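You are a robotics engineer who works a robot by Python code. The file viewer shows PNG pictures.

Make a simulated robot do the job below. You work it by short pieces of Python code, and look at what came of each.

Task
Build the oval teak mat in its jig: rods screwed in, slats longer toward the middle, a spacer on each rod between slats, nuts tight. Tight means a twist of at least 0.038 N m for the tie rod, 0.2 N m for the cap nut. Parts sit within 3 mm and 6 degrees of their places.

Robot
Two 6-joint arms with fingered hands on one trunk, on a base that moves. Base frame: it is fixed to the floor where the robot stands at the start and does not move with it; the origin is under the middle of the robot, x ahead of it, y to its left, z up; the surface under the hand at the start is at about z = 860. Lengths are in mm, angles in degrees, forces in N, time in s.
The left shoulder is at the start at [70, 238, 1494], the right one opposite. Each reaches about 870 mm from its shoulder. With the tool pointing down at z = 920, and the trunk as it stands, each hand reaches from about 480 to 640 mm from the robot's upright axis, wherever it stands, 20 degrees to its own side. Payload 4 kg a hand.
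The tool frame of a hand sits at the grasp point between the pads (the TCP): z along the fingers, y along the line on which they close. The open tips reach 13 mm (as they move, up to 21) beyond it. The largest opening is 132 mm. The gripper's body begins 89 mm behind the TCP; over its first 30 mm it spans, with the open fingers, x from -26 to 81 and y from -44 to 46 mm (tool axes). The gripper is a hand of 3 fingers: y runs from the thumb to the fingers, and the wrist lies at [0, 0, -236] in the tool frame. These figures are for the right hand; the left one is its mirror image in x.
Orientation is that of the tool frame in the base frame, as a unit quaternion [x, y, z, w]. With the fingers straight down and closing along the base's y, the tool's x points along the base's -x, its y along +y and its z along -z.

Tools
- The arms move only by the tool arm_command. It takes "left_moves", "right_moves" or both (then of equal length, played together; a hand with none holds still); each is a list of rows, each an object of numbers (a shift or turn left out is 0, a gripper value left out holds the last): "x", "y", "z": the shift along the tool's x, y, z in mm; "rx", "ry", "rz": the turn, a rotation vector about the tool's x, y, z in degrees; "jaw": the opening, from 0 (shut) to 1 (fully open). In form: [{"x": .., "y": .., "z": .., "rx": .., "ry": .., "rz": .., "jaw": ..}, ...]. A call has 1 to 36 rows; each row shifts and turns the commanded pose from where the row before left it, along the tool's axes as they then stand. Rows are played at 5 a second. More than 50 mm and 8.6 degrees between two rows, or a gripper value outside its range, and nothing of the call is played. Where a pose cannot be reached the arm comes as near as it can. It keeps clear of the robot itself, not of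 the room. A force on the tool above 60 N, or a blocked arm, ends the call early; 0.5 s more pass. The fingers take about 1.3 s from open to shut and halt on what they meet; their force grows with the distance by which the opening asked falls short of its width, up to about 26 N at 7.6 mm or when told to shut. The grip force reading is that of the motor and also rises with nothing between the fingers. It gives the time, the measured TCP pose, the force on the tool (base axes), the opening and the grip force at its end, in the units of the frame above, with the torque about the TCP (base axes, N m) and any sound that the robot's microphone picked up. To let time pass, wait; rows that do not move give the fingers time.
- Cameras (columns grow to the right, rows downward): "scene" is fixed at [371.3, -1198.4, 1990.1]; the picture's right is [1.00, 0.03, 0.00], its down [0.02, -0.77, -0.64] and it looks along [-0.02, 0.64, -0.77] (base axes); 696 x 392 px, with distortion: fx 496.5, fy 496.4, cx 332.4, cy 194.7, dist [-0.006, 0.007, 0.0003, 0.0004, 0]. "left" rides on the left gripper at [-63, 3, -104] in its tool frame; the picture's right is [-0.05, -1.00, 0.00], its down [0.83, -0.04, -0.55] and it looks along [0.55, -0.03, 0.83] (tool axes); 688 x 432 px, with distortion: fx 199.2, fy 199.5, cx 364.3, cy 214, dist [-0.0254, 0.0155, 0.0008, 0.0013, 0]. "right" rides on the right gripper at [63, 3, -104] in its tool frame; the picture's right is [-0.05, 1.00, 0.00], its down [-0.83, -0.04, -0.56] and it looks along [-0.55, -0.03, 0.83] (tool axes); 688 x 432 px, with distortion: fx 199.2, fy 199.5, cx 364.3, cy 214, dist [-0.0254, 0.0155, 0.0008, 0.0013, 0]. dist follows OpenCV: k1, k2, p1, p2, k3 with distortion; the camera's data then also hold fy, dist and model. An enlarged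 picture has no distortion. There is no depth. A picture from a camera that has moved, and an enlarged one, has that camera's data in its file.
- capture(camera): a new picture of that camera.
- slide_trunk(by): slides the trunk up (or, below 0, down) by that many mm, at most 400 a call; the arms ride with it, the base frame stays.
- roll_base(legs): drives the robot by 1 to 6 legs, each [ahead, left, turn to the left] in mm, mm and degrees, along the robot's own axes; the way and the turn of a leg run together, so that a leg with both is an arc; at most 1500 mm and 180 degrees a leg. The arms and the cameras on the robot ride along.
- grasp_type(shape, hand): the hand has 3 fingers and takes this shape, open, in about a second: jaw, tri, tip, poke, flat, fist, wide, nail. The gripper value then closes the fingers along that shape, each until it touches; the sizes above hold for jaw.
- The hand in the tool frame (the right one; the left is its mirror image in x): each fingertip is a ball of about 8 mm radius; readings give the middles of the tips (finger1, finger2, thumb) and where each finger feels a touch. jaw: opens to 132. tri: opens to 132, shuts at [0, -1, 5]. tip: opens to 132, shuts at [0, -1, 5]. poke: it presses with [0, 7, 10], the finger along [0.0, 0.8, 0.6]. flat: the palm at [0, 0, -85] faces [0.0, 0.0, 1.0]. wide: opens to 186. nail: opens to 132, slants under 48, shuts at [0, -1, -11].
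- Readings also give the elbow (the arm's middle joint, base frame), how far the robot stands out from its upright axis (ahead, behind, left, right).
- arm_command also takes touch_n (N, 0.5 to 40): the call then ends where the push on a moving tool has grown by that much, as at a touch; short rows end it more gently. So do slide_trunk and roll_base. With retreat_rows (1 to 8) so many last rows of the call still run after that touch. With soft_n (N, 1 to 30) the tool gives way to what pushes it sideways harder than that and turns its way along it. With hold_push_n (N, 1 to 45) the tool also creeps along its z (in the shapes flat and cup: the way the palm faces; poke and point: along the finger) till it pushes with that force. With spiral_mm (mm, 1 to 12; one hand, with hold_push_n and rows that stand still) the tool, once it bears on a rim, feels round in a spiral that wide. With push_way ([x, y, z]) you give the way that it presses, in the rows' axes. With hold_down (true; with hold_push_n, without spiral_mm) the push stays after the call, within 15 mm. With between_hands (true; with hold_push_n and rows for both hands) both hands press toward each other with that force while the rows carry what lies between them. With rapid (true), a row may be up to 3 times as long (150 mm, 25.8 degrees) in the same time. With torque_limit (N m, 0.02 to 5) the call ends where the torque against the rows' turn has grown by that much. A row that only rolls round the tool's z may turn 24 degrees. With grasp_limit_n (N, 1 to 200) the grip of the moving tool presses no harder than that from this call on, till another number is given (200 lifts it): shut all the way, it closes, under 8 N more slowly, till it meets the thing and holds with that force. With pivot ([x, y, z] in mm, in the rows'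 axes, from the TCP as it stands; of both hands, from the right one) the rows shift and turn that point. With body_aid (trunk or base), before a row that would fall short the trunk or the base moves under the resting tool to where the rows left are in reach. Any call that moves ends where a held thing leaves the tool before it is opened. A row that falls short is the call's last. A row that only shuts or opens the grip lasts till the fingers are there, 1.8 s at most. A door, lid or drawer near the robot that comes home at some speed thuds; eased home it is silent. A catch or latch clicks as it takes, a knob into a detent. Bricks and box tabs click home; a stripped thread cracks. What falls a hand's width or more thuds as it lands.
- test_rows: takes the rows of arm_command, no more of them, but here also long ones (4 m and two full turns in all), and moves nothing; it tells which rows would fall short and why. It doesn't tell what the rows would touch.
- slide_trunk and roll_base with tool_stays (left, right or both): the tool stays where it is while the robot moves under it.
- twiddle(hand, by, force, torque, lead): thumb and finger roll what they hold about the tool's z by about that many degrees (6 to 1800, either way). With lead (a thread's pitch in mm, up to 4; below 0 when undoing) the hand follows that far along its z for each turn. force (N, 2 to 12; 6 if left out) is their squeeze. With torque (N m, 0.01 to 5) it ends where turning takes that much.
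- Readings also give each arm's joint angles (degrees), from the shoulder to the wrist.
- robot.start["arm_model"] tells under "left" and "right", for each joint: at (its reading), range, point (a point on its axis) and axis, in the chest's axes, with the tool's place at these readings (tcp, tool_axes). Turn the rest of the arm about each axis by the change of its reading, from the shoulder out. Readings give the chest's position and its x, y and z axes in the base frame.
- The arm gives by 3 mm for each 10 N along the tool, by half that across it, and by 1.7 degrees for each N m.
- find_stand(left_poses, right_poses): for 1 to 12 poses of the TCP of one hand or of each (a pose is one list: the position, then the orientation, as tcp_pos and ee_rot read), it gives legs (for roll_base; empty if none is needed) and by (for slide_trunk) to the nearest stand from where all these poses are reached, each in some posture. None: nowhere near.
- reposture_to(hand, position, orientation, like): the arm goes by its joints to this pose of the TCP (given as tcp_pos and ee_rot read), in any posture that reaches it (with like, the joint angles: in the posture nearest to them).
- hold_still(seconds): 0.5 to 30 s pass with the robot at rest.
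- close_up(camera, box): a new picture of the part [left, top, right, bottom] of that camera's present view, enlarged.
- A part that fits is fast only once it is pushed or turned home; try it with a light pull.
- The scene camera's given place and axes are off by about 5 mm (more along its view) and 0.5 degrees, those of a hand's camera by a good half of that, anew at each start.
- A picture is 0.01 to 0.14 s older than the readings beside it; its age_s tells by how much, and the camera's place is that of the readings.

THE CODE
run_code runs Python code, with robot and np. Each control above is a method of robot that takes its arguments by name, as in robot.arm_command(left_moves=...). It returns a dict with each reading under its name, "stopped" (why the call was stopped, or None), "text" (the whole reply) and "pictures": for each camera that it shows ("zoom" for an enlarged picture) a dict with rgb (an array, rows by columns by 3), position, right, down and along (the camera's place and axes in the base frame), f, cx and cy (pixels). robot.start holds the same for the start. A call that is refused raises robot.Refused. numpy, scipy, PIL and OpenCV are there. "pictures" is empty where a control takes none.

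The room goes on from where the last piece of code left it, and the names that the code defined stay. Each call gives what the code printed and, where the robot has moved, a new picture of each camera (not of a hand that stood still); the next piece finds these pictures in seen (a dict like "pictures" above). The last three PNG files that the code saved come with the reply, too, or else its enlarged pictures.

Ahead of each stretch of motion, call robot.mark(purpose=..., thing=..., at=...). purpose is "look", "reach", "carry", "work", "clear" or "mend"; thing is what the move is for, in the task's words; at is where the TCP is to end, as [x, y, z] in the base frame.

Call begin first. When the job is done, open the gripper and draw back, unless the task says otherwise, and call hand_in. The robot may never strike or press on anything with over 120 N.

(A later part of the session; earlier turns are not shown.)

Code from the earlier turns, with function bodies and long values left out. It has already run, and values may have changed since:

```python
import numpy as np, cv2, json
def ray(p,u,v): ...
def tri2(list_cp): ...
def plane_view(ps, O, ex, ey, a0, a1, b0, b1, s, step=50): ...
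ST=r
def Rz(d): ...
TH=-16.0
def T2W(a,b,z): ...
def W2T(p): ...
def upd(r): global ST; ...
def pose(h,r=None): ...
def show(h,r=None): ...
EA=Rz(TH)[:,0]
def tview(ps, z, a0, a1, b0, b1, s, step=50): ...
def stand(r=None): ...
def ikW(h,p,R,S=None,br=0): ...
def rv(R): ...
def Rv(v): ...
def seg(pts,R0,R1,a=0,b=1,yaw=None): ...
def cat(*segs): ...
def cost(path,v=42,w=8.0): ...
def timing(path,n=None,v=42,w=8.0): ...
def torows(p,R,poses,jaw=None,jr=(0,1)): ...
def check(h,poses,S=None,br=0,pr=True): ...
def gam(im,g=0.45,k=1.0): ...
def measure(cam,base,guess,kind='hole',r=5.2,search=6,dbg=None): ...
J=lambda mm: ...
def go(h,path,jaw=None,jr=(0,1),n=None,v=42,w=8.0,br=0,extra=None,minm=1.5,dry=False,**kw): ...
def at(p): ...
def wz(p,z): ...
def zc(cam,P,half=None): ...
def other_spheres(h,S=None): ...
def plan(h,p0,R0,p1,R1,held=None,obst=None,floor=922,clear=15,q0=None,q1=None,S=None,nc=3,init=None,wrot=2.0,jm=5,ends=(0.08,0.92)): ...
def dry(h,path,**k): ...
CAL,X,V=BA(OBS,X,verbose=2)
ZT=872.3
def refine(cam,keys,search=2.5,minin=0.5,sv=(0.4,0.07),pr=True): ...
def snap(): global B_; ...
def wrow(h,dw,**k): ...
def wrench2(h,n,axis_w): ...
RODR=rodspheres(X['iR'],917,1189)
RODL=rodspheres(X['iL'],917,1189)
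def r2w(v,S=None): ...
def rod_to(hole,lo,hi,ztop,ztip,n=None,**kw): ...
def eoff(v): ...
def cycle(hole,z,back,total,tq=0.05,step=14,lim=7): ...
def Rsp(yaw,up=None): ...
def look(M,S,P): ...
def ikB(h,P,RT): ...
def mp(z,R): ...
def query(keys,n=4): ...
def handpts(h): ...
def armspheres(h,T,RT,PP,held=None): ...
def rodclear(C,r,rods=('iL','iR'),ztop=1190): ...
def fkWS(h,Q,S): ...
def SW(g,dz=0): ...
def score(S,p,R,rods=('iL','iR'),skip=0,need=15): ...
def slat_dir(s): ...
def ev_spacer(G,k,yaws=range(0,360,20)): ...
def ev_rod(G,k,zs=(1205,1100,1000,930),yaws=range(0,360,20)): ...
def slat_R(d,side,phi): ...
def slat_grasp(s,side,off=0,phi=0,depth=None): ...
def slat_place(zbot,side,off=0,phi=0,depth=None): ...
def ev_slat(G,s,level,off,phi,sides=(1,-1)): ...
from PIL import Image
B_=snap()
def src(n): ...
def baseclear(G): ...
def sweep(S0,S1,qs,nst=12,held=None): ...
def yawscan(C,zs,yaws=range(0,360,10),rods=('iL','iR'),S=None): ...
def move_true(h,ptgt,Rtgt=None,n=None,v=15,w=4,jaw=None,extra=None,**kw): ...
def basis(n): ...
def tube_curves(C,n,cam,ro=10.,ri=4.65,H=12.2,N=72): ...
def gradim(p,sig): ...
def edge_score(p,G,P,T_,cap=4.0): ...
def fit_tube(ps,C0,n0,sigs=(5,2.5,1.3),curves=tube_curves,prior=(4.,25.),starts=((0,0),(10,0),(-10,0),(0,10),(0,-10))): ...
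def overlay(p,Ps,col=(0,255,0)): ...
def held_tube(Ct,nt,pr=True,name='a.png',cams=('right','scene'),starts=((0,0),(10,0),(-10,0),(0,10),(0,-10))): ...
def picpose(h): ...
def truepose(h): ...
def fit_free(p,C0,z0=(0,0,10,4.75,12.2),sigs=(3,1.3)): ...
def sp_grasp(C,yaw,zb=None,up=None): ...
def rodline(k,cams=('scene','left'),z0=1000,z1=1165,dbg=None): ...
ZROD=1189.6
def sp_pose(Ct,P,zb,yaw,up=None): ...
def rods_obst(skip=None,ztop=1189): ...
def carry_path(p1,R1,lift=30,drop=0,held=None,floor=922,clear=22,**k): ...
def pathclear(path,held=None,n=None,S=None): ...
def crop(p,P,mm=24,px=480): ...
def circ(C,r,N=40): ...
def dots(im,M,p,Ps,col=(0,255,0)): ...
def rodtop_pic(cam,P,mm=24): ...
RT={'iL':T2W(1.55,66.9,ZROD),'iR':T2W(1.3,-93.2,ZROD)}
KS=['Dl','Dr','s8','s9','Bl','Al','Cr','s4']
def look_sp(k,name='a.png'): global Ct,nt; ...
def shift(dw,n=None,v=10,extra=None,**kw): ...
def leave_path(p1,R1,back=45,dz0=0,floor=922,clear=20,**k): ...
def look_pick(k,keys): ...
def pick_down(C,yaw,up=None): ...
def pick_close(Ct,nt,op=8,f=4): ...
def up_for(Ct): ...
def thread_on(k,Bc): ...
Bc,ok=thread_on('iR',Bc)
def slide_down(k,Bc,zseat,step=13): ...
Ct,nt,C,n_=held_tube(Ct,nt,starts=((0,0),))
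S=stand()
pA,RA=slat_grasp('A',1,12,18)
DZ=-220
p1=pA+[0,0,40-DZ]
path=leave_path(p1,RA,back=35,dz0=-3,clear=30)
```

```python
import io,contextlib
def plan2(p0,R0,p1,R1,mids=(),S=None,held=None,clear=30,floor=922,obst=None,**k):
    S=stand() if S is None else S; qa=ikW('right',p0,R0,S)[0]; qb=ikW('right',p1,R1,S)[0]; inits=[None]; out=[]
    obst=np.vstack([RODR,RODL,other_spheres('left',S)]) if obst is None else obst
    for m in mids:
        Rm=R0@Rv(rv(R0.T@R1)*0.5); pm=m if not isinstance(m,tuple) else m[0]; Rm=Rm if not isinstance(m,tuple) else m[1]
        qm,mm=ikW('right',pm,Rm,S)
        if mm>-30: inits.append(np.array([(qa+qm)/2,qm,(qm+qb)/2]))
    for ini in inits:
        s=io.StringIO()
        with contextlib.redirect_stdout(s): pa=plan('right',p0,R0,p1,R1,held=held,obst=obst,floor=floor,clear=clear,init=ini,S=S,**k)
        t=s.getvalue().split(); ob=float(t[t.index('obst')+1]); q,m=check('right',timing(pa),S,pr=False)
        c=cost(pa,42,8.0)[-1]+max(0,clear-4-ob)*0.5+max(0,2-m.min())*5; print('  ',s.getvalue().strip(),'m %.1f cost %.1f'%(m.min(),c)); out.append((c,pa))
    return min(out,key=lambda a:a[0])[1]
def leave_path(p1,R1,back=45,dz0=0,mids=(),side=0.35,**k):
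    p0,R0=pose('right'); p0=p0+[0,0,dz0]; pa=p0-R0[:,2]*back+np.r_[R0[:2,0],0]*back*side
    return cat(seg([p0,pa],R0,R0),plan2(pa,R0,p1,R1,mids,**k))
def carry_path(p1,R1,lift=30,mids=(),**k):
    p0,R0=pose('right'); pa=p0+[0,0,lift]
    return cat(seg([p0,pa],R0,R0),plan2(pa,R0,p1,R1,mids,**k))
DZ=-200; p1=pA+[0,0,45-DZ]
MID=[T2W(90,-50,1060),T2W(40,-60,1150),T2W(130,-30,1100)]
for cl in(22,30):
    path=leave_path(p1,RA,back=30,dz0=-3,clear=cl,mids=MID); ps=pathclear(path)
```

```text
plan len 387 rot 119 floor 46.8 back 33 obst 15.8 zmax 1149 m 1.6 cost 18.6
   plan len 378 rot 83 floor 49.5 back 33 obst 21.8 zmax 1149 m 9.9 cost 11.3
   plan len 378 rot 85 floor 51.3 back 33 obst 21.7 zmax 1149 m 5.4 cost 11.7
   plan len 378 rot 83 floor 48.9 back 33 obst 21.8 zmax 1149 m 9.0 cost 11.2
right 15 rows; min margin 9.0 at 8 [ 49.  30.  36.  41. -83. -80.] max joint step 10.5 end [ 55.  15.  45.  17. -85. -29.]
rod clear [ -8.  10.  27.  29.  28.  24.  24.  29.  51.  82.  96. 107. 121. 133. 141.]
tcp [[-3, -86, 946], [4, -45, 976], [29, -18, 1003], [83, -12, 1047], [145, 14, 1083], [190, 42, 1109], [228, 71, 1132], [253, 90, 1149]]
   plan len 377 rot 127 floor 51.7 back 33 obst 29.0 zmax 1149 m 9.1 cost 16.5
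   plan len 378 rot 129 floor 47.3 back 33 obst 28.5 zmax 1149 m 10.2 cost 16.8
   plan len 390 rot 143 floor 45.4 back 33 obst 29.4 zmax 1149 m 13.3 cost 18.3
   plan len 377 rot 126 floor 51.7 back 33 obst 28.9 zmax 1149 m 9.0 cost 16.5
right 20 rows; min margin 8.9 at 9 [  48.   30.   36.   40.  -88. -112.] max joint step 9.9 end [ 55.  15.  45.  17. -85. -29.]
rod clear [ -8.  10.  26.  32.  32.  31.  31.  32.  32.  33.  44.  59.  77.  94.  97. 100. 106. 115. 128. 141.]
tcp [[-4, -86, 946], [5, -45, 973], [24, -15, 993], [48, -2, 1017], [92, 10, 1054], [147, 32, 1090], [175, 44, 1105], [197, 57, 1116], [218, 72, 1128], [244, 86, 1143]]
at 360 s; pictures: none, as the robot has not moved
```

```python
robot.mark(purpose='clear',thing='spacer',at=at(pose('right')[0]-[0,0,3]))
r=upd(robot.arm_command(right_moves=[wrow('right',[0,0,-2.8]),{'jaw':J(22)}])); show('right')
p1=pA+[0,0,45-DZ]-EA*8
path=leave_path(p1,RA,back=30,clear=23,mids=MID[:1]); ps=pathclear(path); assert dry('right',path)
robot.mark(purpose='reach',thing='slat',at=at(pA))
r=go('right',path,jaw=(22,27),jr=(0.3,0.35),v=34); assert r['stopped'] is None
snap(); refine('right',['Al','Ar','Bl','Br','Cl','Dl','s4','s5','s3'])
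print(W2T(truepose('right')[0]),W2T(p1))
```

```text
right t 361.9 stop: None p [ 374.1 -416.5  936.3] T [  1.3 -94.8 936.3] z [ 0.177 -0.387 -0.905] x [-0.04   0.916 -0.399] 
   F [0.1, -0.1, -0.1] M [-0.01, 0.02, 0.0] open 20.7 grip 0.2 tips [[11.9, 18.7, 5.8], [-12.6, 17.8, 5.4], [0.1, -19.8, 4.4]] q [19.2, 35.4, 0.0, 48.6, 30.1, -49.8, -59.8]
    {"right joints allow a turn about the tool's z of": [230.0, -110.0]}
   plan len 371 rot 90 floor 52.4 back 41 obst 22.9 zmax 1149 m 8.8 cost 11.9
   plan len 415 rot 111 floor 32.1 back 41 obst 15.1 zmax 1151 m 10.4 cost 16.9
right 15 rows; min margin 8.8 at 8 [ 49.  29.  36.  41. -84. -82.] max joint step 11.0 end [ 53.  15.  49.  18. -87. -29.]
rod clear [ -8.  11.  28.  29.  27.  25.  25.  30.  52.  80.  94. 102. 115. 127. 135.]
tcp [[-4, -86, 949], [5, -42, 980], [30, -16, 1008], [85, -8, 1050], [148, 19, 1086], [187, 44, 1109], [220, 71, 1132], [245, 90, 1149]]
every row is in reach
right 16 rows; min margin 8.9 at 9 [ 50.  29.  36.  40. -84. -80.] max joint step 11.0 end [ 53.  15.  49.  18. -87. -29.]
right t 366.1 stop: None p [ 660.4 -308.5 1146.9] T [ 246.7   87.9 1146.9] z [ 0.307 -0.076 -0.949] x [0.26  0.966 0.007] 
   F [0.2, 0.4, -0.7] M [0.01, -0.01, -0.01] open 27.1 grip 0.1 tips [[12.4, 22.2, 5.2], [-11.9, 22.1, 5.3], [0.0, -22.8, 3.6]] q [52.7, 15.7, 0.0, 49.6, 18.9, -87.2, -28.5]
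    {"right joints allow a turn about the tool's z of": [200.0, -140.0]}
   err [ 1.5 -2.3 -1.7] [ 0.4  -0.41 -0.27]
right [('Al', [-0.8, -0.3]), ('Ar', [-1.1, 0.2]), ('Bl', [-0.8, 0.0]), ('Dl', [-0.7, 0.2]), ('s4', [-1.0, 0.4]), ('s5', [-1.1, 0.8]), ('s3', [-0.9, -0.3])] -> [ 0.58  0.04 -0.71 -0.01  0.08  0.03] res 1.4
[ 246.70268945   88.0282679  1147.89163475] [ 245.23745956   90.20556455 1148.57975433]
at 366 s; pictures: scene, right, 2550_zoom.png, 2551_zoom.png, 2552_zoom.png
```

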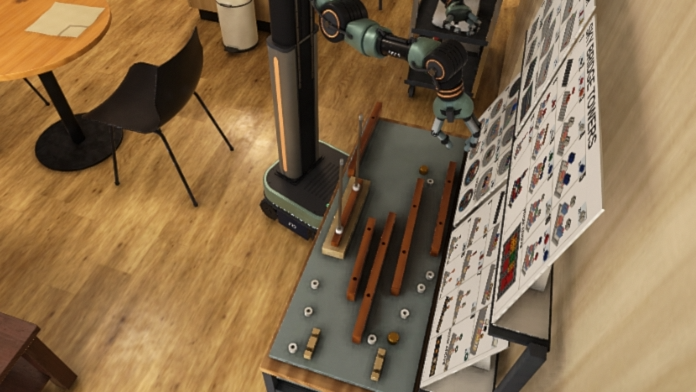

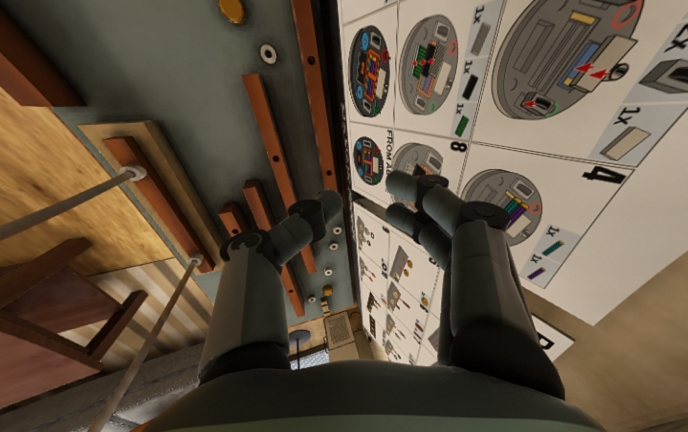

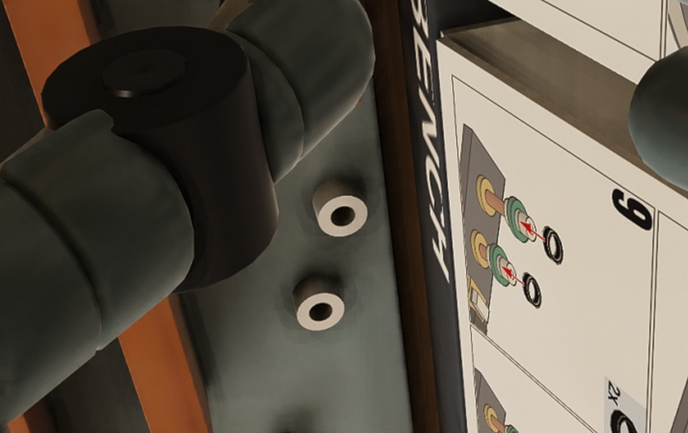

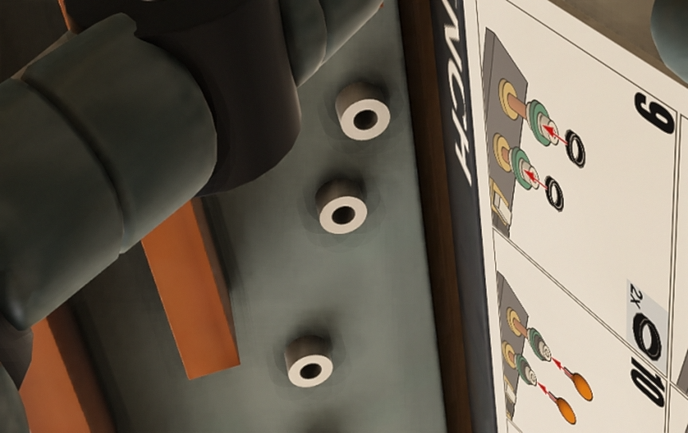

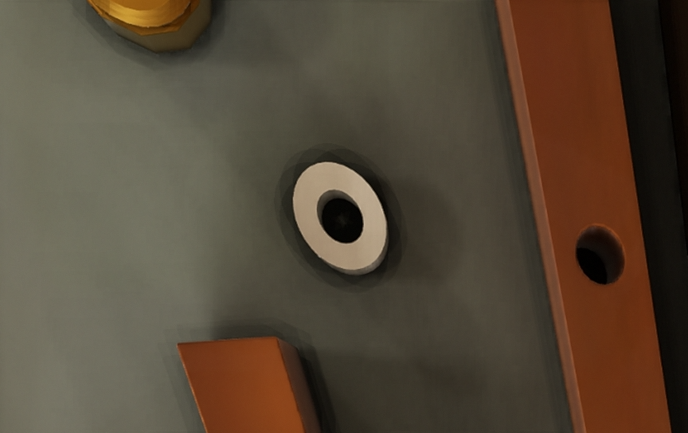

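```python
pz=zc('right',T2W(290,100,937)); ps=[pz]
im=tview(ps,937,240,330,60,140,8,10)
p2=zc('left',T2W(295,440,935),40)
im2=plane_view([p2],T2W(0,455,0),-EA,[0,0,-1],-340,-250,-980,-890,8,10)
print(W2T(pz['position']))
Image.fromarray(np.hstack([gam(im,0.6),gam(im2,0.6)])).save('a.png')
```

```text
[ 215.34698472  151.13999764 1250.62687573]
at 366 s; pictures: a.png
```

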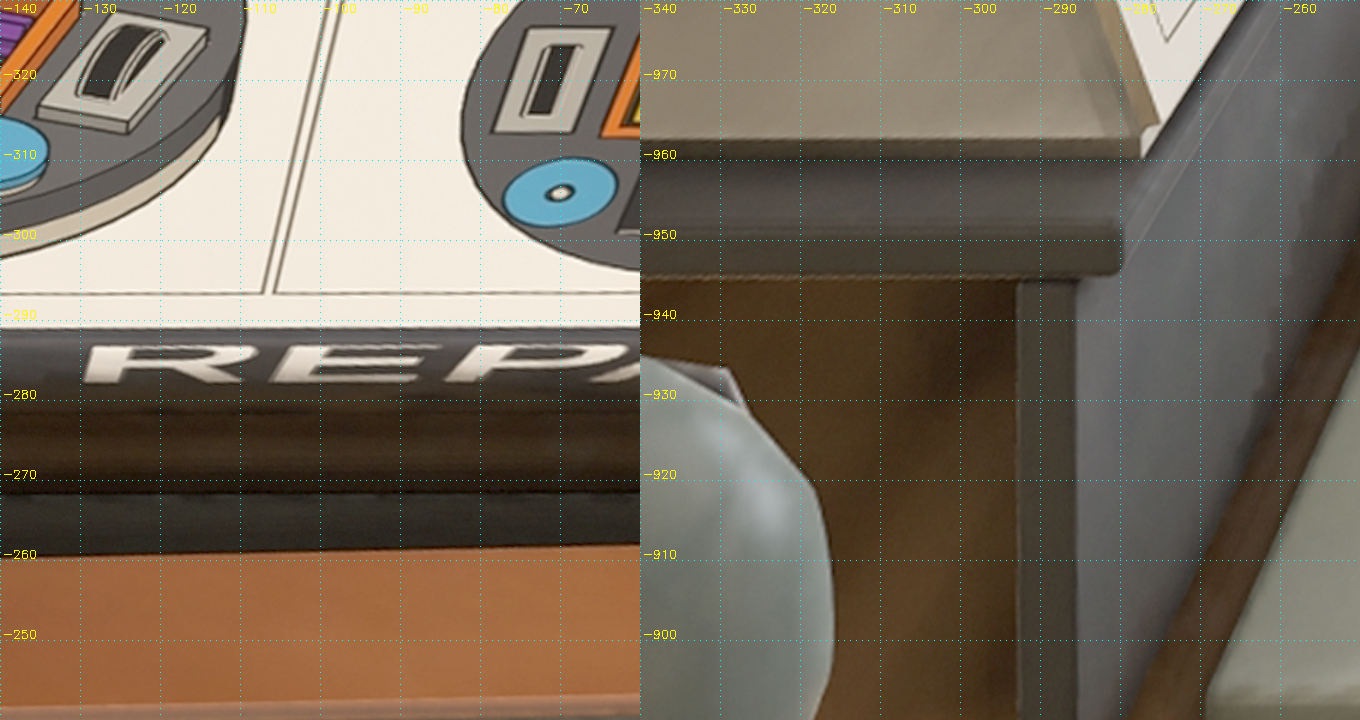

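```python
refine('scene',KS,pr=False); refine('left',['s3','Al','Bl'],search=4)
G_=T2W(295,420,937); pa=zc('left',G_,57); pb=zc('scene',G_,58)
Image.fromarray(np.hstack([gam(pa['rgb'],0.6),gam(cv2.resize(pb['rgb'],pb['rgb'].shape[1::-1]),0.6)[:432] if pb['rgb'].shape[0]>=432 else np.pad(gam(pb['rgb'],0.6),((0,432-pb['rgb'].shape[0]),(0,0),(0,0)))])).save('a.png'); print(pa['rgb'].shape,pb['rgb'].shape)
```

```text
left [('s3', [0.3, -2.7]), ('Al', [0.5, -3.1]), ('Bl', [0.0, -4.1])] -> [ 0.11  0.13  0.07 -0.08 -0.02 -0.01] res 0.6
Traceback (most recent call last):
  File "code144", line 3, in <module>
    Image.fromarray(np.hstack([gam(pa['rgb'],0.6),gam(cv2.resize(pb['rgb'],pb['rgb'].shape[1::-1]),0.6)[:432] if pb['rgb'].shape[0]>=432 else np.pad(gam(pb['rgb'],0.6),((0,432-pb['rgb'].shape[0]),(0,0),(0,0)))])).save('a.png'); print(pa['rgb'].shape,pb['rgb'].shape)
                    ~~~~~~~~~^^^^^^^^^^^^^^^^^^^^^^^^^^^^^^^^^^^^^^^^^^^^^^^^^^^^^^^^^^^^^^^^^^^^^^^^^^^^^^^^^^^^^^^^^^^^^^^^^^^^^^^^^^^^^^^^^^^^^^^^^^^^^^^^^^^^^^^^^^^^^^^^^^^^^^^^^^^^^^^^^^^^^^^^^^^^^^^^^^^^^^
ValueError: all the input array dimensions except for the concatenation axis must match exactly, but along dimension 0, the array at index 0 has size 433 and the array at index 1 has size 432
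at 366 s; pictures: 2566_zoom.png, 2567_zoom.png, 2568_zoom.png
```

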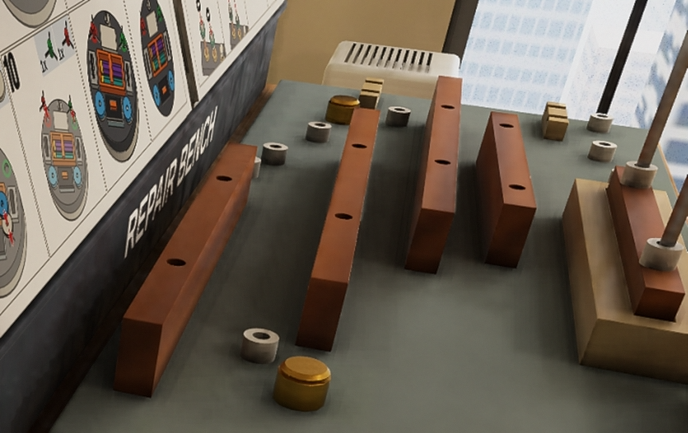

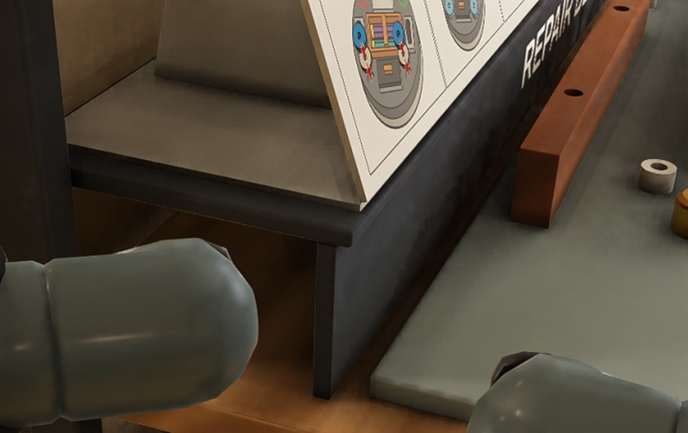

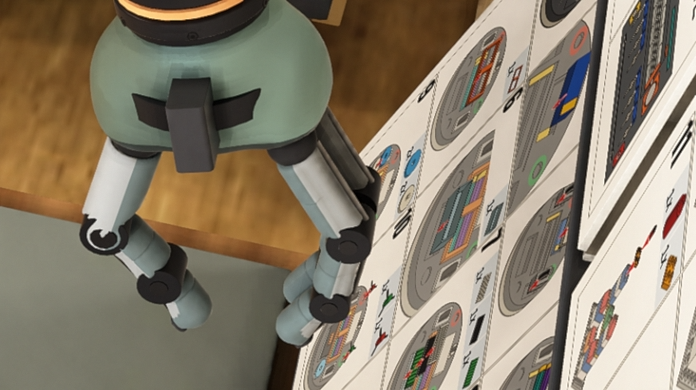

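```python
G_=T2W(292,-25,935); PP_={c:zc(c,G_) for c in('right','scene','left')}; MM={}; ims=[]
for c,p in PP_.items():
    im,M=crop(p,G_,70,480); MM[c]=M; ims.append(gam(im,0.7))
Image.fromarray(np.hstack(ims)).save('a.png')
```

```text
at 366 s; pictures: a.png
```

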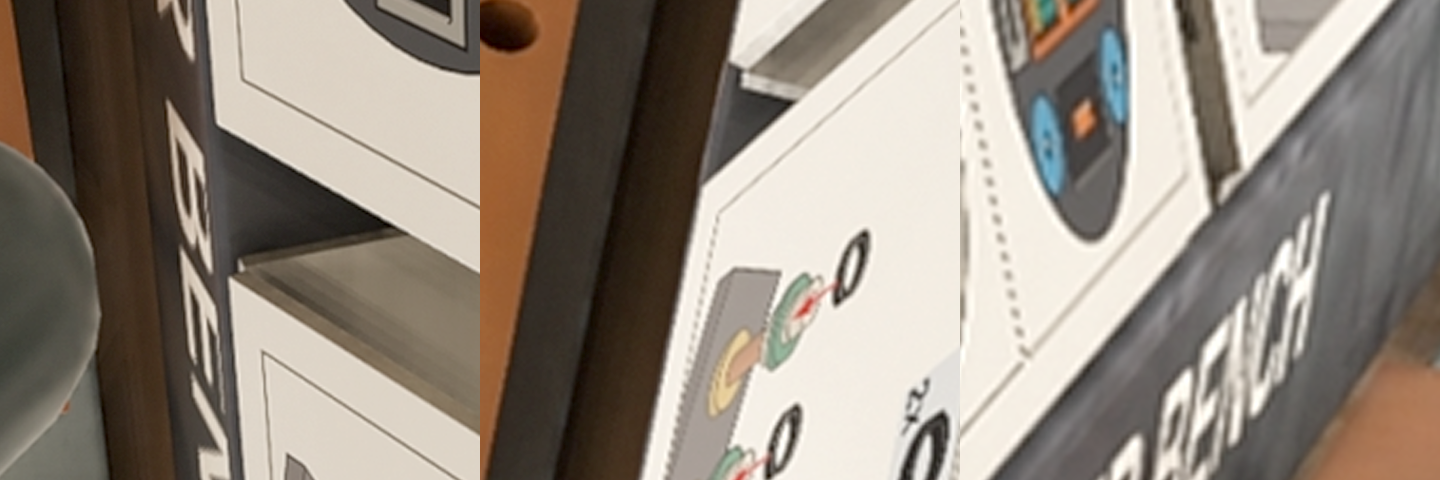

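```python
def croppt(c,u,v):
    M=MM[c]; uv=np.linalg.solve(M[:,:2],np.array([u,v])-M[:,2]); p=PP_[c]; return p['position'],p['position']+ray(p,*uv)*100
for nm,a,b in [('left board corner',(216,124),(730-480,62)),('right board corner',(231,278),(702-480,187)),('right board inner corner',(262,351),(719-480,214))]:
    Xp,e=tri2([croppt('right',*a),croppt('scene',*b)]); print(nm,W2T(Xp).round(1),np.round(e,2))
```

```text
left board corner [287.4  -0.7 945.4] [0.11 0.11]
right board corner [287.5 -24.8 945.7] [0.21 0.21]
right board inner corner [289.9 -33.8 952. ] [0.04 0.04]
at 366 s; pictures: none, as the robot has not moved
```

```python
S=stand(); Sd=S+[0,0,0,DZ]
dA=slat_dir('A'); nA=np.cross(dA,[0,0,1.]); print(nA@EA)
cA=(X['Al']+X['Ar'])/2
Rv0=slat_R(dA,1,0); pD=wz(cA+nA*(10+8+2.5),ZT+18)-Rv0@np.array([0,74,5.])
for nm,p,R,S_ in [('high',pD+[0,0,255],Rv0,S),('hover',pD+[0,0,55],Rv0,Sd),('down',pD,Rv0,Sd),('drag',pD-nA*24,Rv0,Sd)]:
    sc,q,cl=score(S_[None],p,R); print(nm,W2T(p).round(1),sc.round(1),q.round(),cl.round())
for phi in(6,8,10,12):
  for off in(12,16):
    o=[score(S[None],*slat_place(z,1,off,phi),need=0) for z in np.linspace(1198,929,6)]
    print(phi,off,[round(a[0][0],1) for a in o],[round(a[2][0]) for a in o],ikW('right',*slat_place(1198,1,off,phi))[0].round())
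```

```text
0.9997854577683792
high [ 200.9  101.1 1150.3] [10.4] [[ 60.  12.  39.   6. -99. -29.]] [137.]
hover [200.9 101.1 950.3] [10.4] [[ 60.  12.  39.   6. -99. -29.]] [83.]
down [200.9 101.1 895.3] [4.9] [[ 60.  12.  28.   6. -89. -30.]] [85.]
drag [176.9 100.6 895.3] [13.] [[ 52.  13.  44.   8. -96. -29.]] [74.]
6 12 [np.float64(3.5), np.float64(10.2), np.float64(16.7), np.float64(6.8), np.float64(6.8), np.float64(6.8)] [63, 48, 26, 4, 4, 4] [  34.   50.   79.   49. -111.  -26.]
6 16 [np.float64(3.6), np.float64(10.4), np.float64(16.8), np.float64(8.7), np.float64(8.7), np.float64(8.7)] [59, 44, 28, 7, 7, 7] [  34.   50.   78.   48. -111.  -27.]
8 12 [np.float64(6.2), np.float64(12.9), np.float64(17.2), np.float64(7.5), np.float64(7.5), np.float64(7.5)] [62, 47, 27, 5, 5, 5] [  32.   52.   81.   52. -109.  -25.]
8 16 [np.float64(6.3), np.float64(13.0), np.float64(17.3), np.float64(9.3), np.float64(9.3), np.float64(9.3)] [59, 44, 29, 9, 9, 9] [  32.   52.   80.   52. -109.  -26.]
10 12 [np.float64(9.3), np.float64(14.8), np.float64(16.4), np.float64(8.5), np.float64(8.5), np.float64(8.5)] [62, 47, 27, 7, 7, 7] [  29.   54.   82.   56. -106.  -24.]
10 16 [np.float64(9.3), np.float64(14.9), np.float64(16.5), np.float64(10.2), np.float64(10.2), np.float64(10.2)] [59, 44, 29, 10, 10, 10] [  30.   54.   81.   55. -106.  -25.]
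12 12 [np.float64(12.6), np.float64(13.8), np.float64(15.6), np.float64(9.7), np.float64(9.7), np.float64(9.7)] [62, 47, 28, 9, 9, 9] [  27.   57.   84.   59. -102.  -23.]
12 16 [np.float64(12.5), np.float64(13.9), np.float64(15.7), np.float64(11.2), np.float64(11.2), np.float64(11.2)] [59, 43, 30, 12, 12, 12] [  28.   56.   82.   59. -102.  -23.]
at 366 s; pictures: none, as the robot has not moved
```

```python
p0,R0=pose('right'); p1=pD+[0,0,250]-nA*8
robot.mark(purpose='reach',thing='slat',at=at(pD))
go('right',seg([p0,p1],R0,Rv0),jaw=(27,125),n=6)
r=upd(robot.slide_trunk(by=DZ)); show('right'); print(stand())
snap(); refine('scene',KS,pr=False); refine('right',['Al','Ar','Bl','Br','Cl','Dl','s4','s5','s3'])
pt,Rt=truepose('right'); print(W2T(pt),(Rz(-TH)@rv(Rt@Rv0.T)).round(2))
for t in ST['right_fingertips']: print(W2T(pt+Rt@np.array(t)).round(1))
# finger profile in the plane of the near finger, seen by the scene camera
im=plane_view([zc('scene',pt+Rt@[0,30,-30],70)],pt+Rt@[-12,0,0],Rt[:,1],Rt[:,2],-20,100,-90,30,6,10)
im2=plane_view([zc('right',pt+Rt@[12,70,-10],130)],pt+Rt@[12,0,0],Rt[:,1],Rt[:,2],-20,100,-90,30,6,10)
Image.fromarray(np.hstack([gam(im,0.8),gam(im2,0.7)])).save('a.png')
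```

```text
right 6 rows; min margin 12.4 at 5 [  57.   13.   43.    7. -101.  -29.] max joint step 3.7 end [  57.   13.   43.    7. -101.  -29.]
right t 367.8 stop: None p [ 613.  -280.9 1146.2] T [ 193.6  101.4 1146.2] z [-0.008 -0.003 -1.   ] x [ 0.253  0.968 -0.005] 
   F [-0.2, 0.3, 0.0] M [0.01, -0.01, 0.0] open 108.8 grip 0.1 tips [[12.4, 66.7, 5.9], [-12.6, 65.1, 6.5], [0.0, -66.2, 5.4]] q [56.3, 12.9, 0.0, 45.5, 6.9, -102.3, -28.8]
    {"right joints allow a turn about the tool's z of": [200.0, -140.0]}
   err [0.7 0.4 0.9] [-0.3   0.36  0.18]
right t 370.9 stop: None p [ 611.5 -282.6  948.2] T [192.6  99.3 948.2] z [-0.005 -0.004 -1.   ] x [ 0.253  0.968 -0.005] 
   F [0.7, 0.7, -1.3] M [0.0, 0.03, -0.01] open 124.0 grip 0.0 tips [[12.1, 69.9, 4.3], [-11.9, 70.3, 4.8], [-0.3, -71.2, 4.3]] q [56.4, 12.9, 0.0, 45.3, 6.9, -102.2, -28.9]
[ 269.2  390.7  -34.1 -199.5]
right [('Al', [-0.2, -1.2]), ('Ar', [0.1, -1.3]), ('Bl', [-0.1, -1.4]), ('Br', [0.1, -2.6]), ('Cl', [-0.2, -2.7]), ('Dl', [-0.5, -2.5]), ('s4', [0.5, -2.3]), ('s5', [0.6, -2.8]), ('s3', [-0.2, -1.1])] -> [ 0.03 -0.71 -0.4   0.14 -0.    0.1 ] res 1.6
[192.9551662  100.65692942 947.74396222] [-0.19  0.27  0.22]
[262.5 114.5 943.1]
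[263.5  90.5 942.6]
[121.8  98.6 943.8]
at 371 s; pictures: scene, right, left, a.png
```

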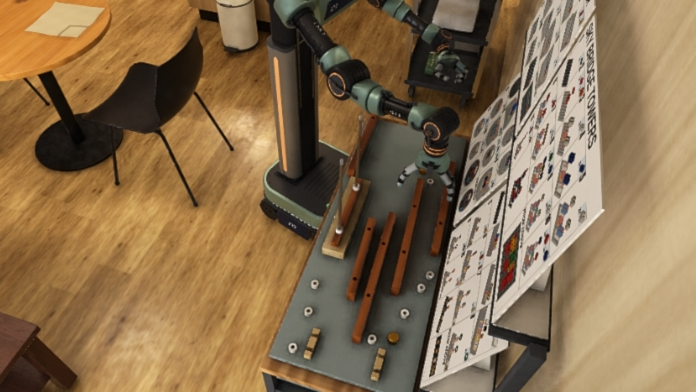

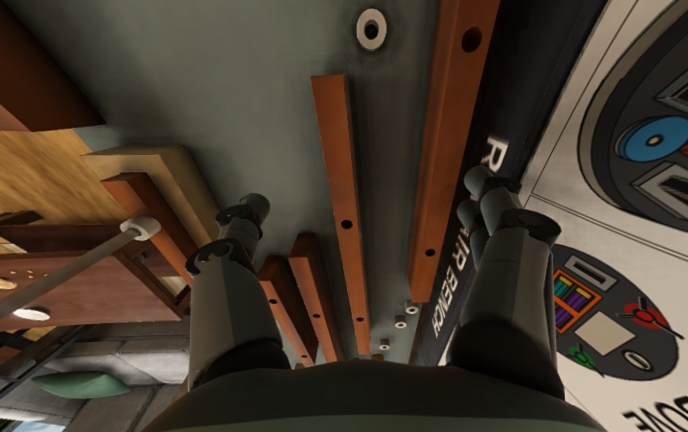

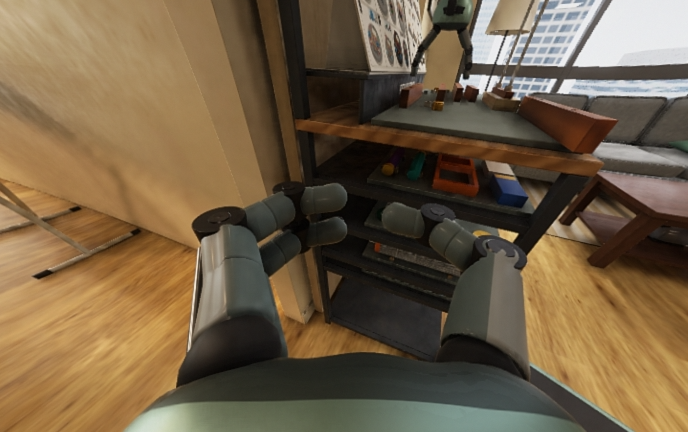

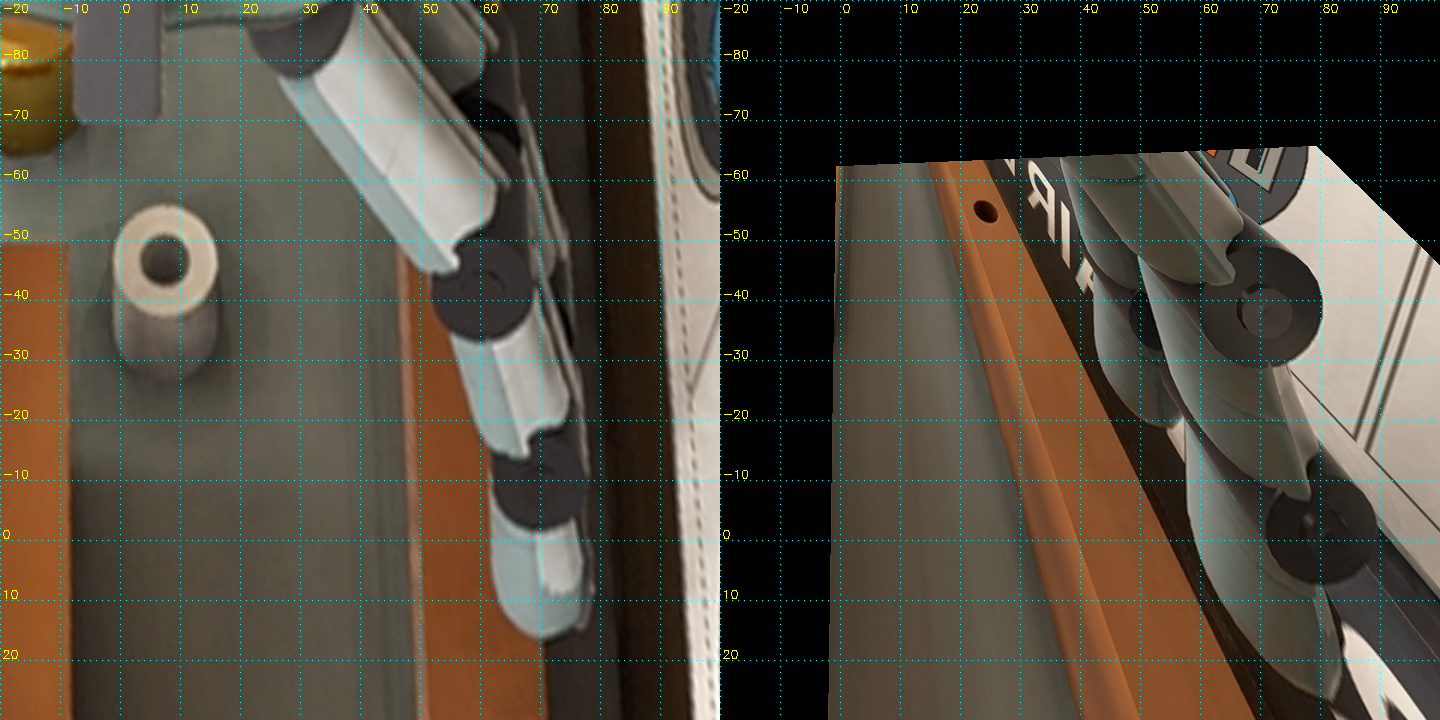

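```python
FT=np.array([0,62.,4.6])
pD=wz(cA+nA*(10+8+2.4),ZT+15)-Rv0@FT; print(W2T(pD),ikW('right',pD,Rv0))
pt,Rt=truepose('right'); tgt=pD+[0,0,37]
ps=timing(seg([pt,pt+[0,0,-4],tgt+[0,0,6],tgt],Rt,Rv0),5); rows=torows(pt,Rt,ps); rows[0]['jaw']=J(108); rows+=[{}]
r=upd(robot.arm_command(right_moves=rows,touch_n=4)); show('right')
snap(); refine('scene',KS,pr=False); refine('right',['Al','Ar','Bl','Br','Cl','Dl','s4','s5','s3'])
pt,Rt=truepose('right'); print(W2T(pt),W2T(tgt),(Rz(-TH)@rv(Rt@Rv0.T)).round(2))
for t in ST['right_fingertips']: print(W2T(pt+Rt@np.array(t)).round(1))
im=plane_view([zc('scene',pt+Rt@[0,50,-10],58)],wz(T2W(0,90,0),0),EA,[0,0,-1],220,310,-990,-870,6,10)
pl=zc('left',pt+Rt@[0,50,0],40)
Image.fromarray(np.hstack([gam(im,0.8),cv2.resize(gam(pl['rgb'],0.6),(1146,720))[:,150:1000]])).save('a.png')
```

```text
[212.78810972 101.37011086 891.9       ] (array([ 71.58921291,  10.77235969,   5.67376453,   3.49945974, -77.7344809 , -30.26331423]), np.float64(-99.0))
right t 372.5 stop: None p [ 630.5 -286.8  927.7] T [212.  100.5 927.7] z [ 0.001 -0.004 -1.   ] x [ 0.261  0.965 -0.004] 
   F [-0.8, 1.2, 0.3] M [-0.03, -0.01, 0.03] open 106.1 grip 0.1 tips [[12.3, 62.2, 4.7], [-12.1, 60.2, 5.1], [-0.8, -63.0, 4.0]] q [62.8, 11.4, 0.0, 30.1, 5.2, -93.0, -28.9]
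    {'right_touch': [None, [-12.0, 75.0, -17.0], None], "right joints allow a turn about the tool's z of": [200.0, -140.0]}
right [('Ar', [-1.2, -0.0]), ('Bl', [-0.8, -0.2]), ('Br', [-1.0, -0.2]), ('Cl', [-0.8, 0.1]), ('s4', [-1.1, -0.1]), ('s5', [-1.1, -0.1])] -> [ 0.86 -0.08 -0.61  0.05  0.03 -0.01] res 1.0
[213.3490073  101.58330901 927.99901903] [212.78810972 101.37011086 928.9       ] [ 0.06 -0.05 -0.26]
[275.3 114.9 923.4]
[273.7  90.5 922.9]
[150.4  99.8 923.9]
at 373 s; pictures: scene, right, a.png
```

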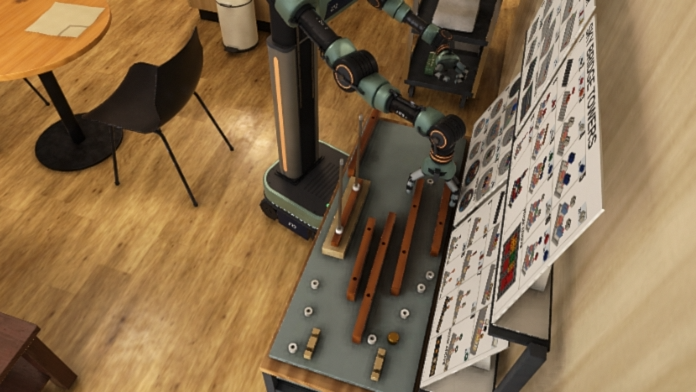

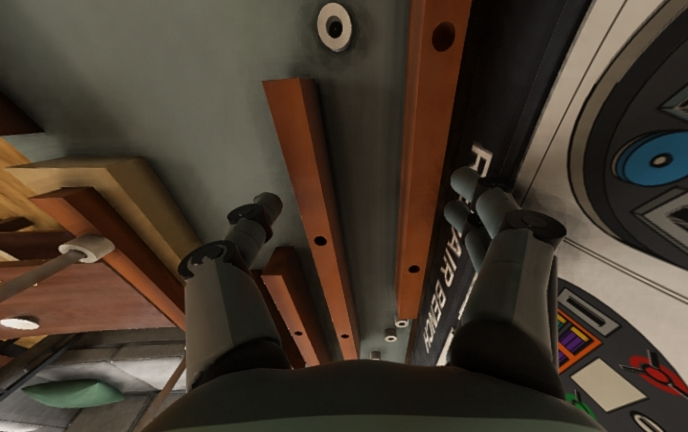

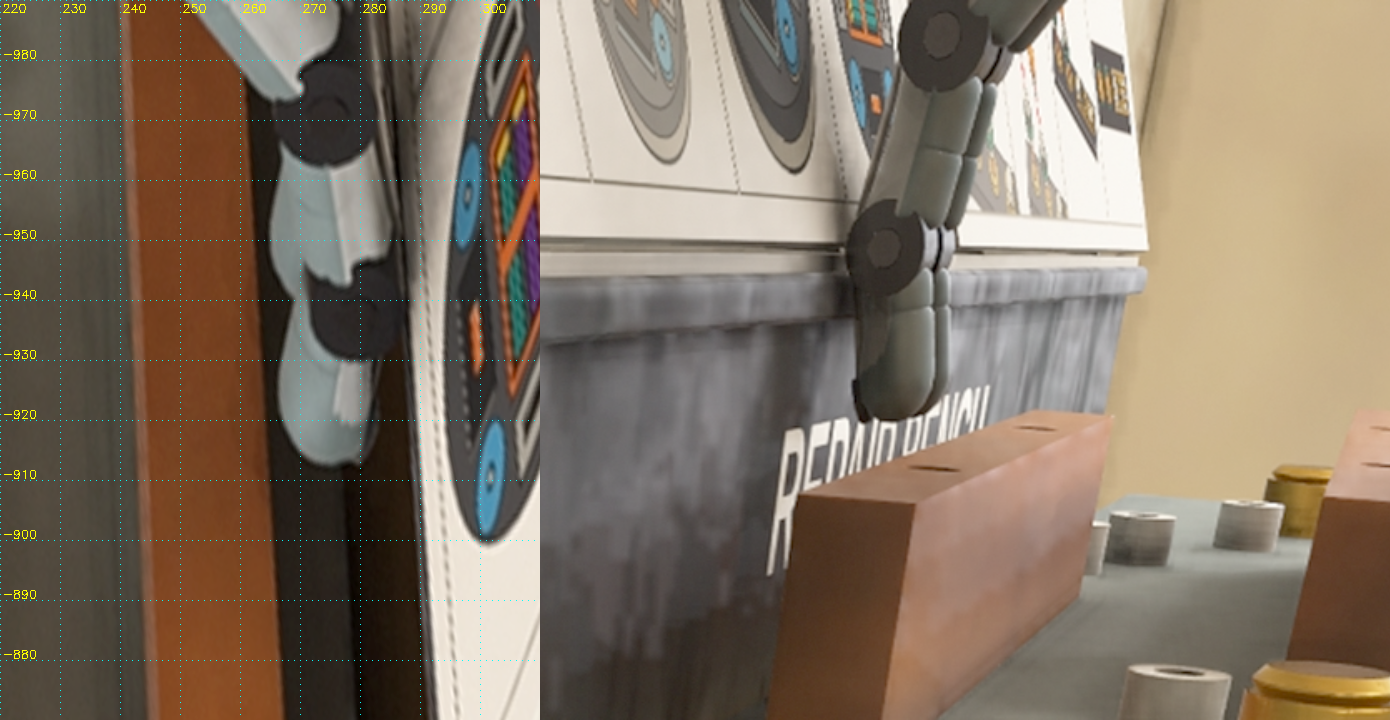

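```python
r=upd(robot.arm_command(right_moves=[wrow('right',-nA*1.5)])); show('right')
r=upd(robot.slide_trunk(by=-35,touch_n=5)); show('right'); print(stand())
snap(); refine('scene',KS,pr=False); refine('right',['Bl','Br','Cl','Dl','s4','s5','s3'])
pt,Rt=truepose('right'); print(W2T(pt),(Rz(-TH)@rv(Rt@Rv0.T)).round(2))
for t in ST['right_fingertips']: print(W2T(pt+Rt@np.array(t)).round(1))
im=plane_view([zc('scene',pt+Rt@[0,50,-10],58)],wz(T2W(0,90,0),0),EA,[0,0,-1],220,310,-990,-870,6,10)
pl=zc('left',pt+Rt@[0,50,0],40)
Image.fromarray(np.hstack([gam(im,0.8),cv2.resize(gam(pl['rgb'],0.6),(1146,720))[:,150:1000]])).save('a.png')
```

```text
right t 373.1 stop: None p [ 629.3 -285.3  926.8] T [210.4 101.6 926.8] z [ 0.001 -0.004 -1.   ] x [ 0.261  0.965 -0.004] 
   F [-1.7, -0.3, 0.2] M [0.03, -0.01, -0.02] open 107.3 grip 0.1 tips [[12.3, 62.2, 4.7], [-12.4, 61.3, 5.4], [-0.8, -63.0, 4.0]] q [61.7, 11.5, 0.0, 32.0, 5.4, -93.9, -28.8]
    {"right joints allow a turn about the tool's z of": [200.0, -140.0]}
right t 376.0 stop: None p [ 629.3 -285.4  893.1] T [210.5 101.5 893.1] z [ 0.001 -0.004 -1.   ] x [ 0.261  0.965 -0.004] 
   F [0.0, -0.5, -0.4] M [0.0, -0.02, 0.03] open 107.1 grip 0.1 tips [[12.3, 62.2, 4.7], [-12.4, 61.3, 5.4], [-0.8, -63.0, 4.0]] q [61.9, 11.5, 0.0, 31.2, 5.4, -93.4, -28.9]
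[ 269.2  390.7  -34.1 -232.3]
right [('Bl', [-0.7, -0.1])] -> [ 0.56 -0.01  0.12  0.    0.04 -0.01] res 0.3
[211.49120795 101.72990864 892.8722566 ] [ 0.11 -0.02 -0.24]
[273.5 115.1 888.2]
[273.   90.4 887.5]
[148.5  99.9 888.8]
at 376 s; pictures: scene, right, left, a.png
```

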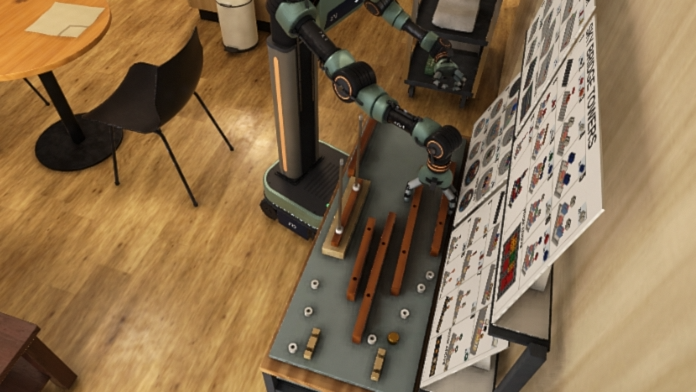

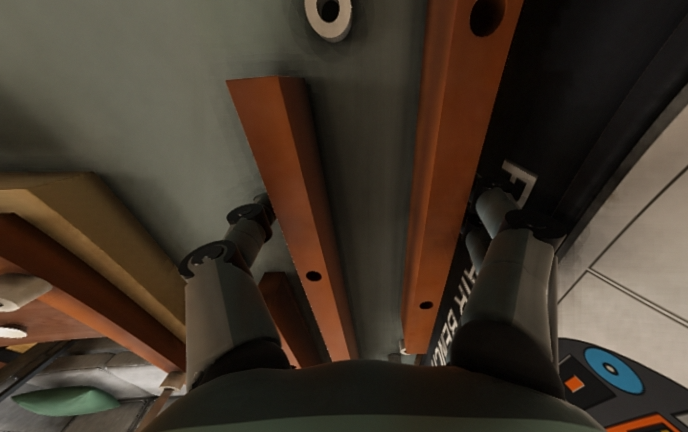

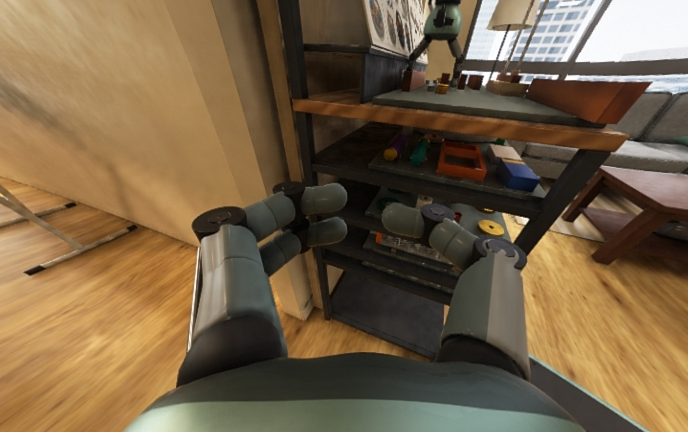

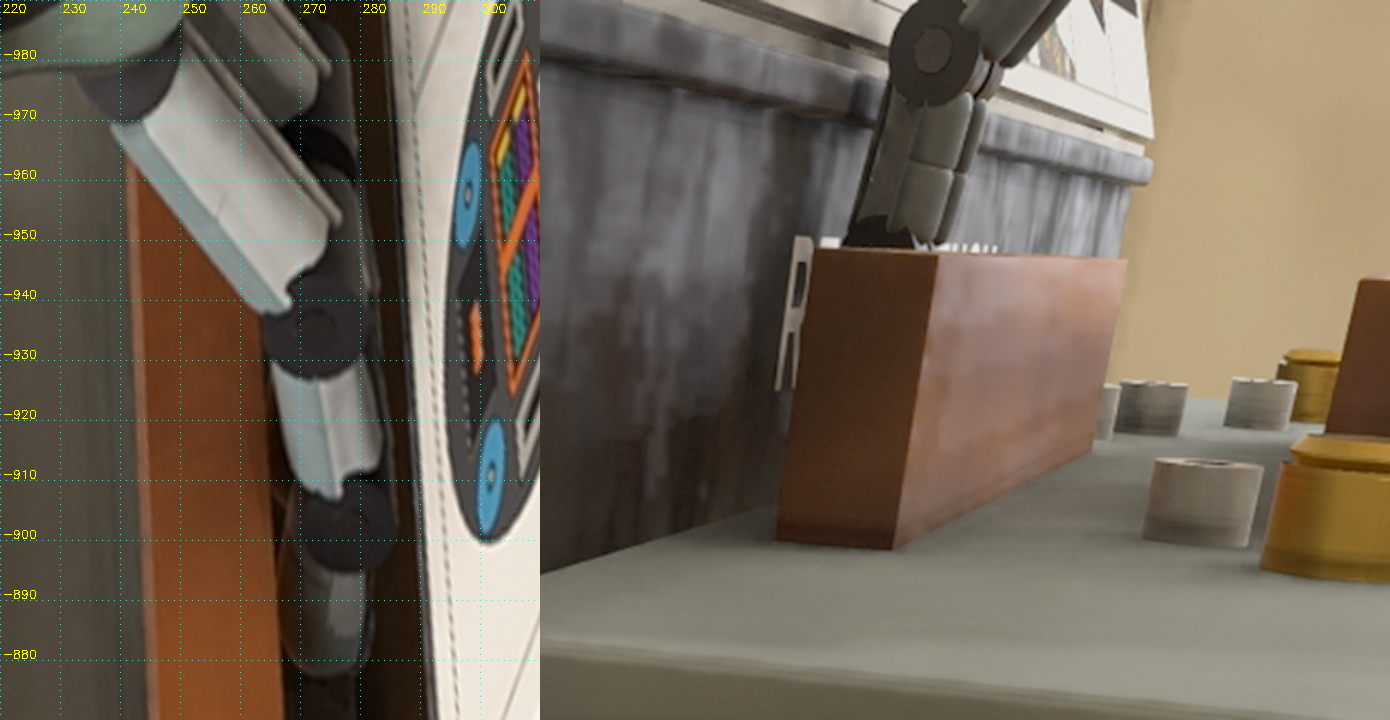

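```python
robot.mark(purpose='work',thing='slat',at=at(pose('right')[0]-nA*23))
shift(-nA*23,n=6,extra=[{}])
snap(); refine('scene',['Dl','Dr','s8','s9','Cr','s4'],pr=False); refine('right',['Bl','Br','Cl','s4','s5','s3'])
dbg=[]
for k in('Al','Ar'):
    for c in('scene','right'):
        o=measure(c,B_[c],X[k]-nA*21,'hole',5.2,7,dbg); print(k,c,None if o is None else (W2T(o[0]).round(2),o[1:]))
pl=zc('left',cA,50); Image.fromarray(gam(pl['rgb'],0.7)).save('a.png')
```

```text
right t 377.9 stop: None p [ 607.1 -278.9  892.7] T [187.3 101.7 892.7] z [ 0.001 -0.004 -1.   ] x [ 0.261  0.965 -0.004] 
   F [0.6, -0.3, 0.3] M [0.03, 0.02, -0.05] open 107.4 grip 0.1 tips [[12.1, 60.9, 5.5], [-12.3, 60.7, 5.4], [-0.8, -63.0, 4.0]] q [54.0, 13.2, 0.0, 46.0, 7.9, -100.3, -28.3]
    {'right_touch': [[10.7, 54.4, 4.8], [-12.0, 53.6, 5.4], None], "right joints allow a turn about the tool's z of": [200.0, -140.0]}
right [('Bl', [-0.2, 1.6])] -> [ 0.31  0.83 -0.16 -0.05  0.02 -0.01] res 0.4
Al scene (array([228.37, 181.35, 912.28]), (np.float64(5.673040039333794), np.float64(0.2777777777777778)))
Al right (array([229.47, 181.06, 912.28]), (np.float64(5.234274382862347), np.float64(0.6666666666666666)))
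Ar scene (array([232.92,  22.43, 912.26]), (np.float64(5.187988557007309), np.float64(0.9444444444444444)))
Ar right (array([232.61,  21.66, 912.26]), (np.float64(5.413452808150569), np.float64(0.6805555555555556)))
at 378 s; pictures: scene, right, a.png
```

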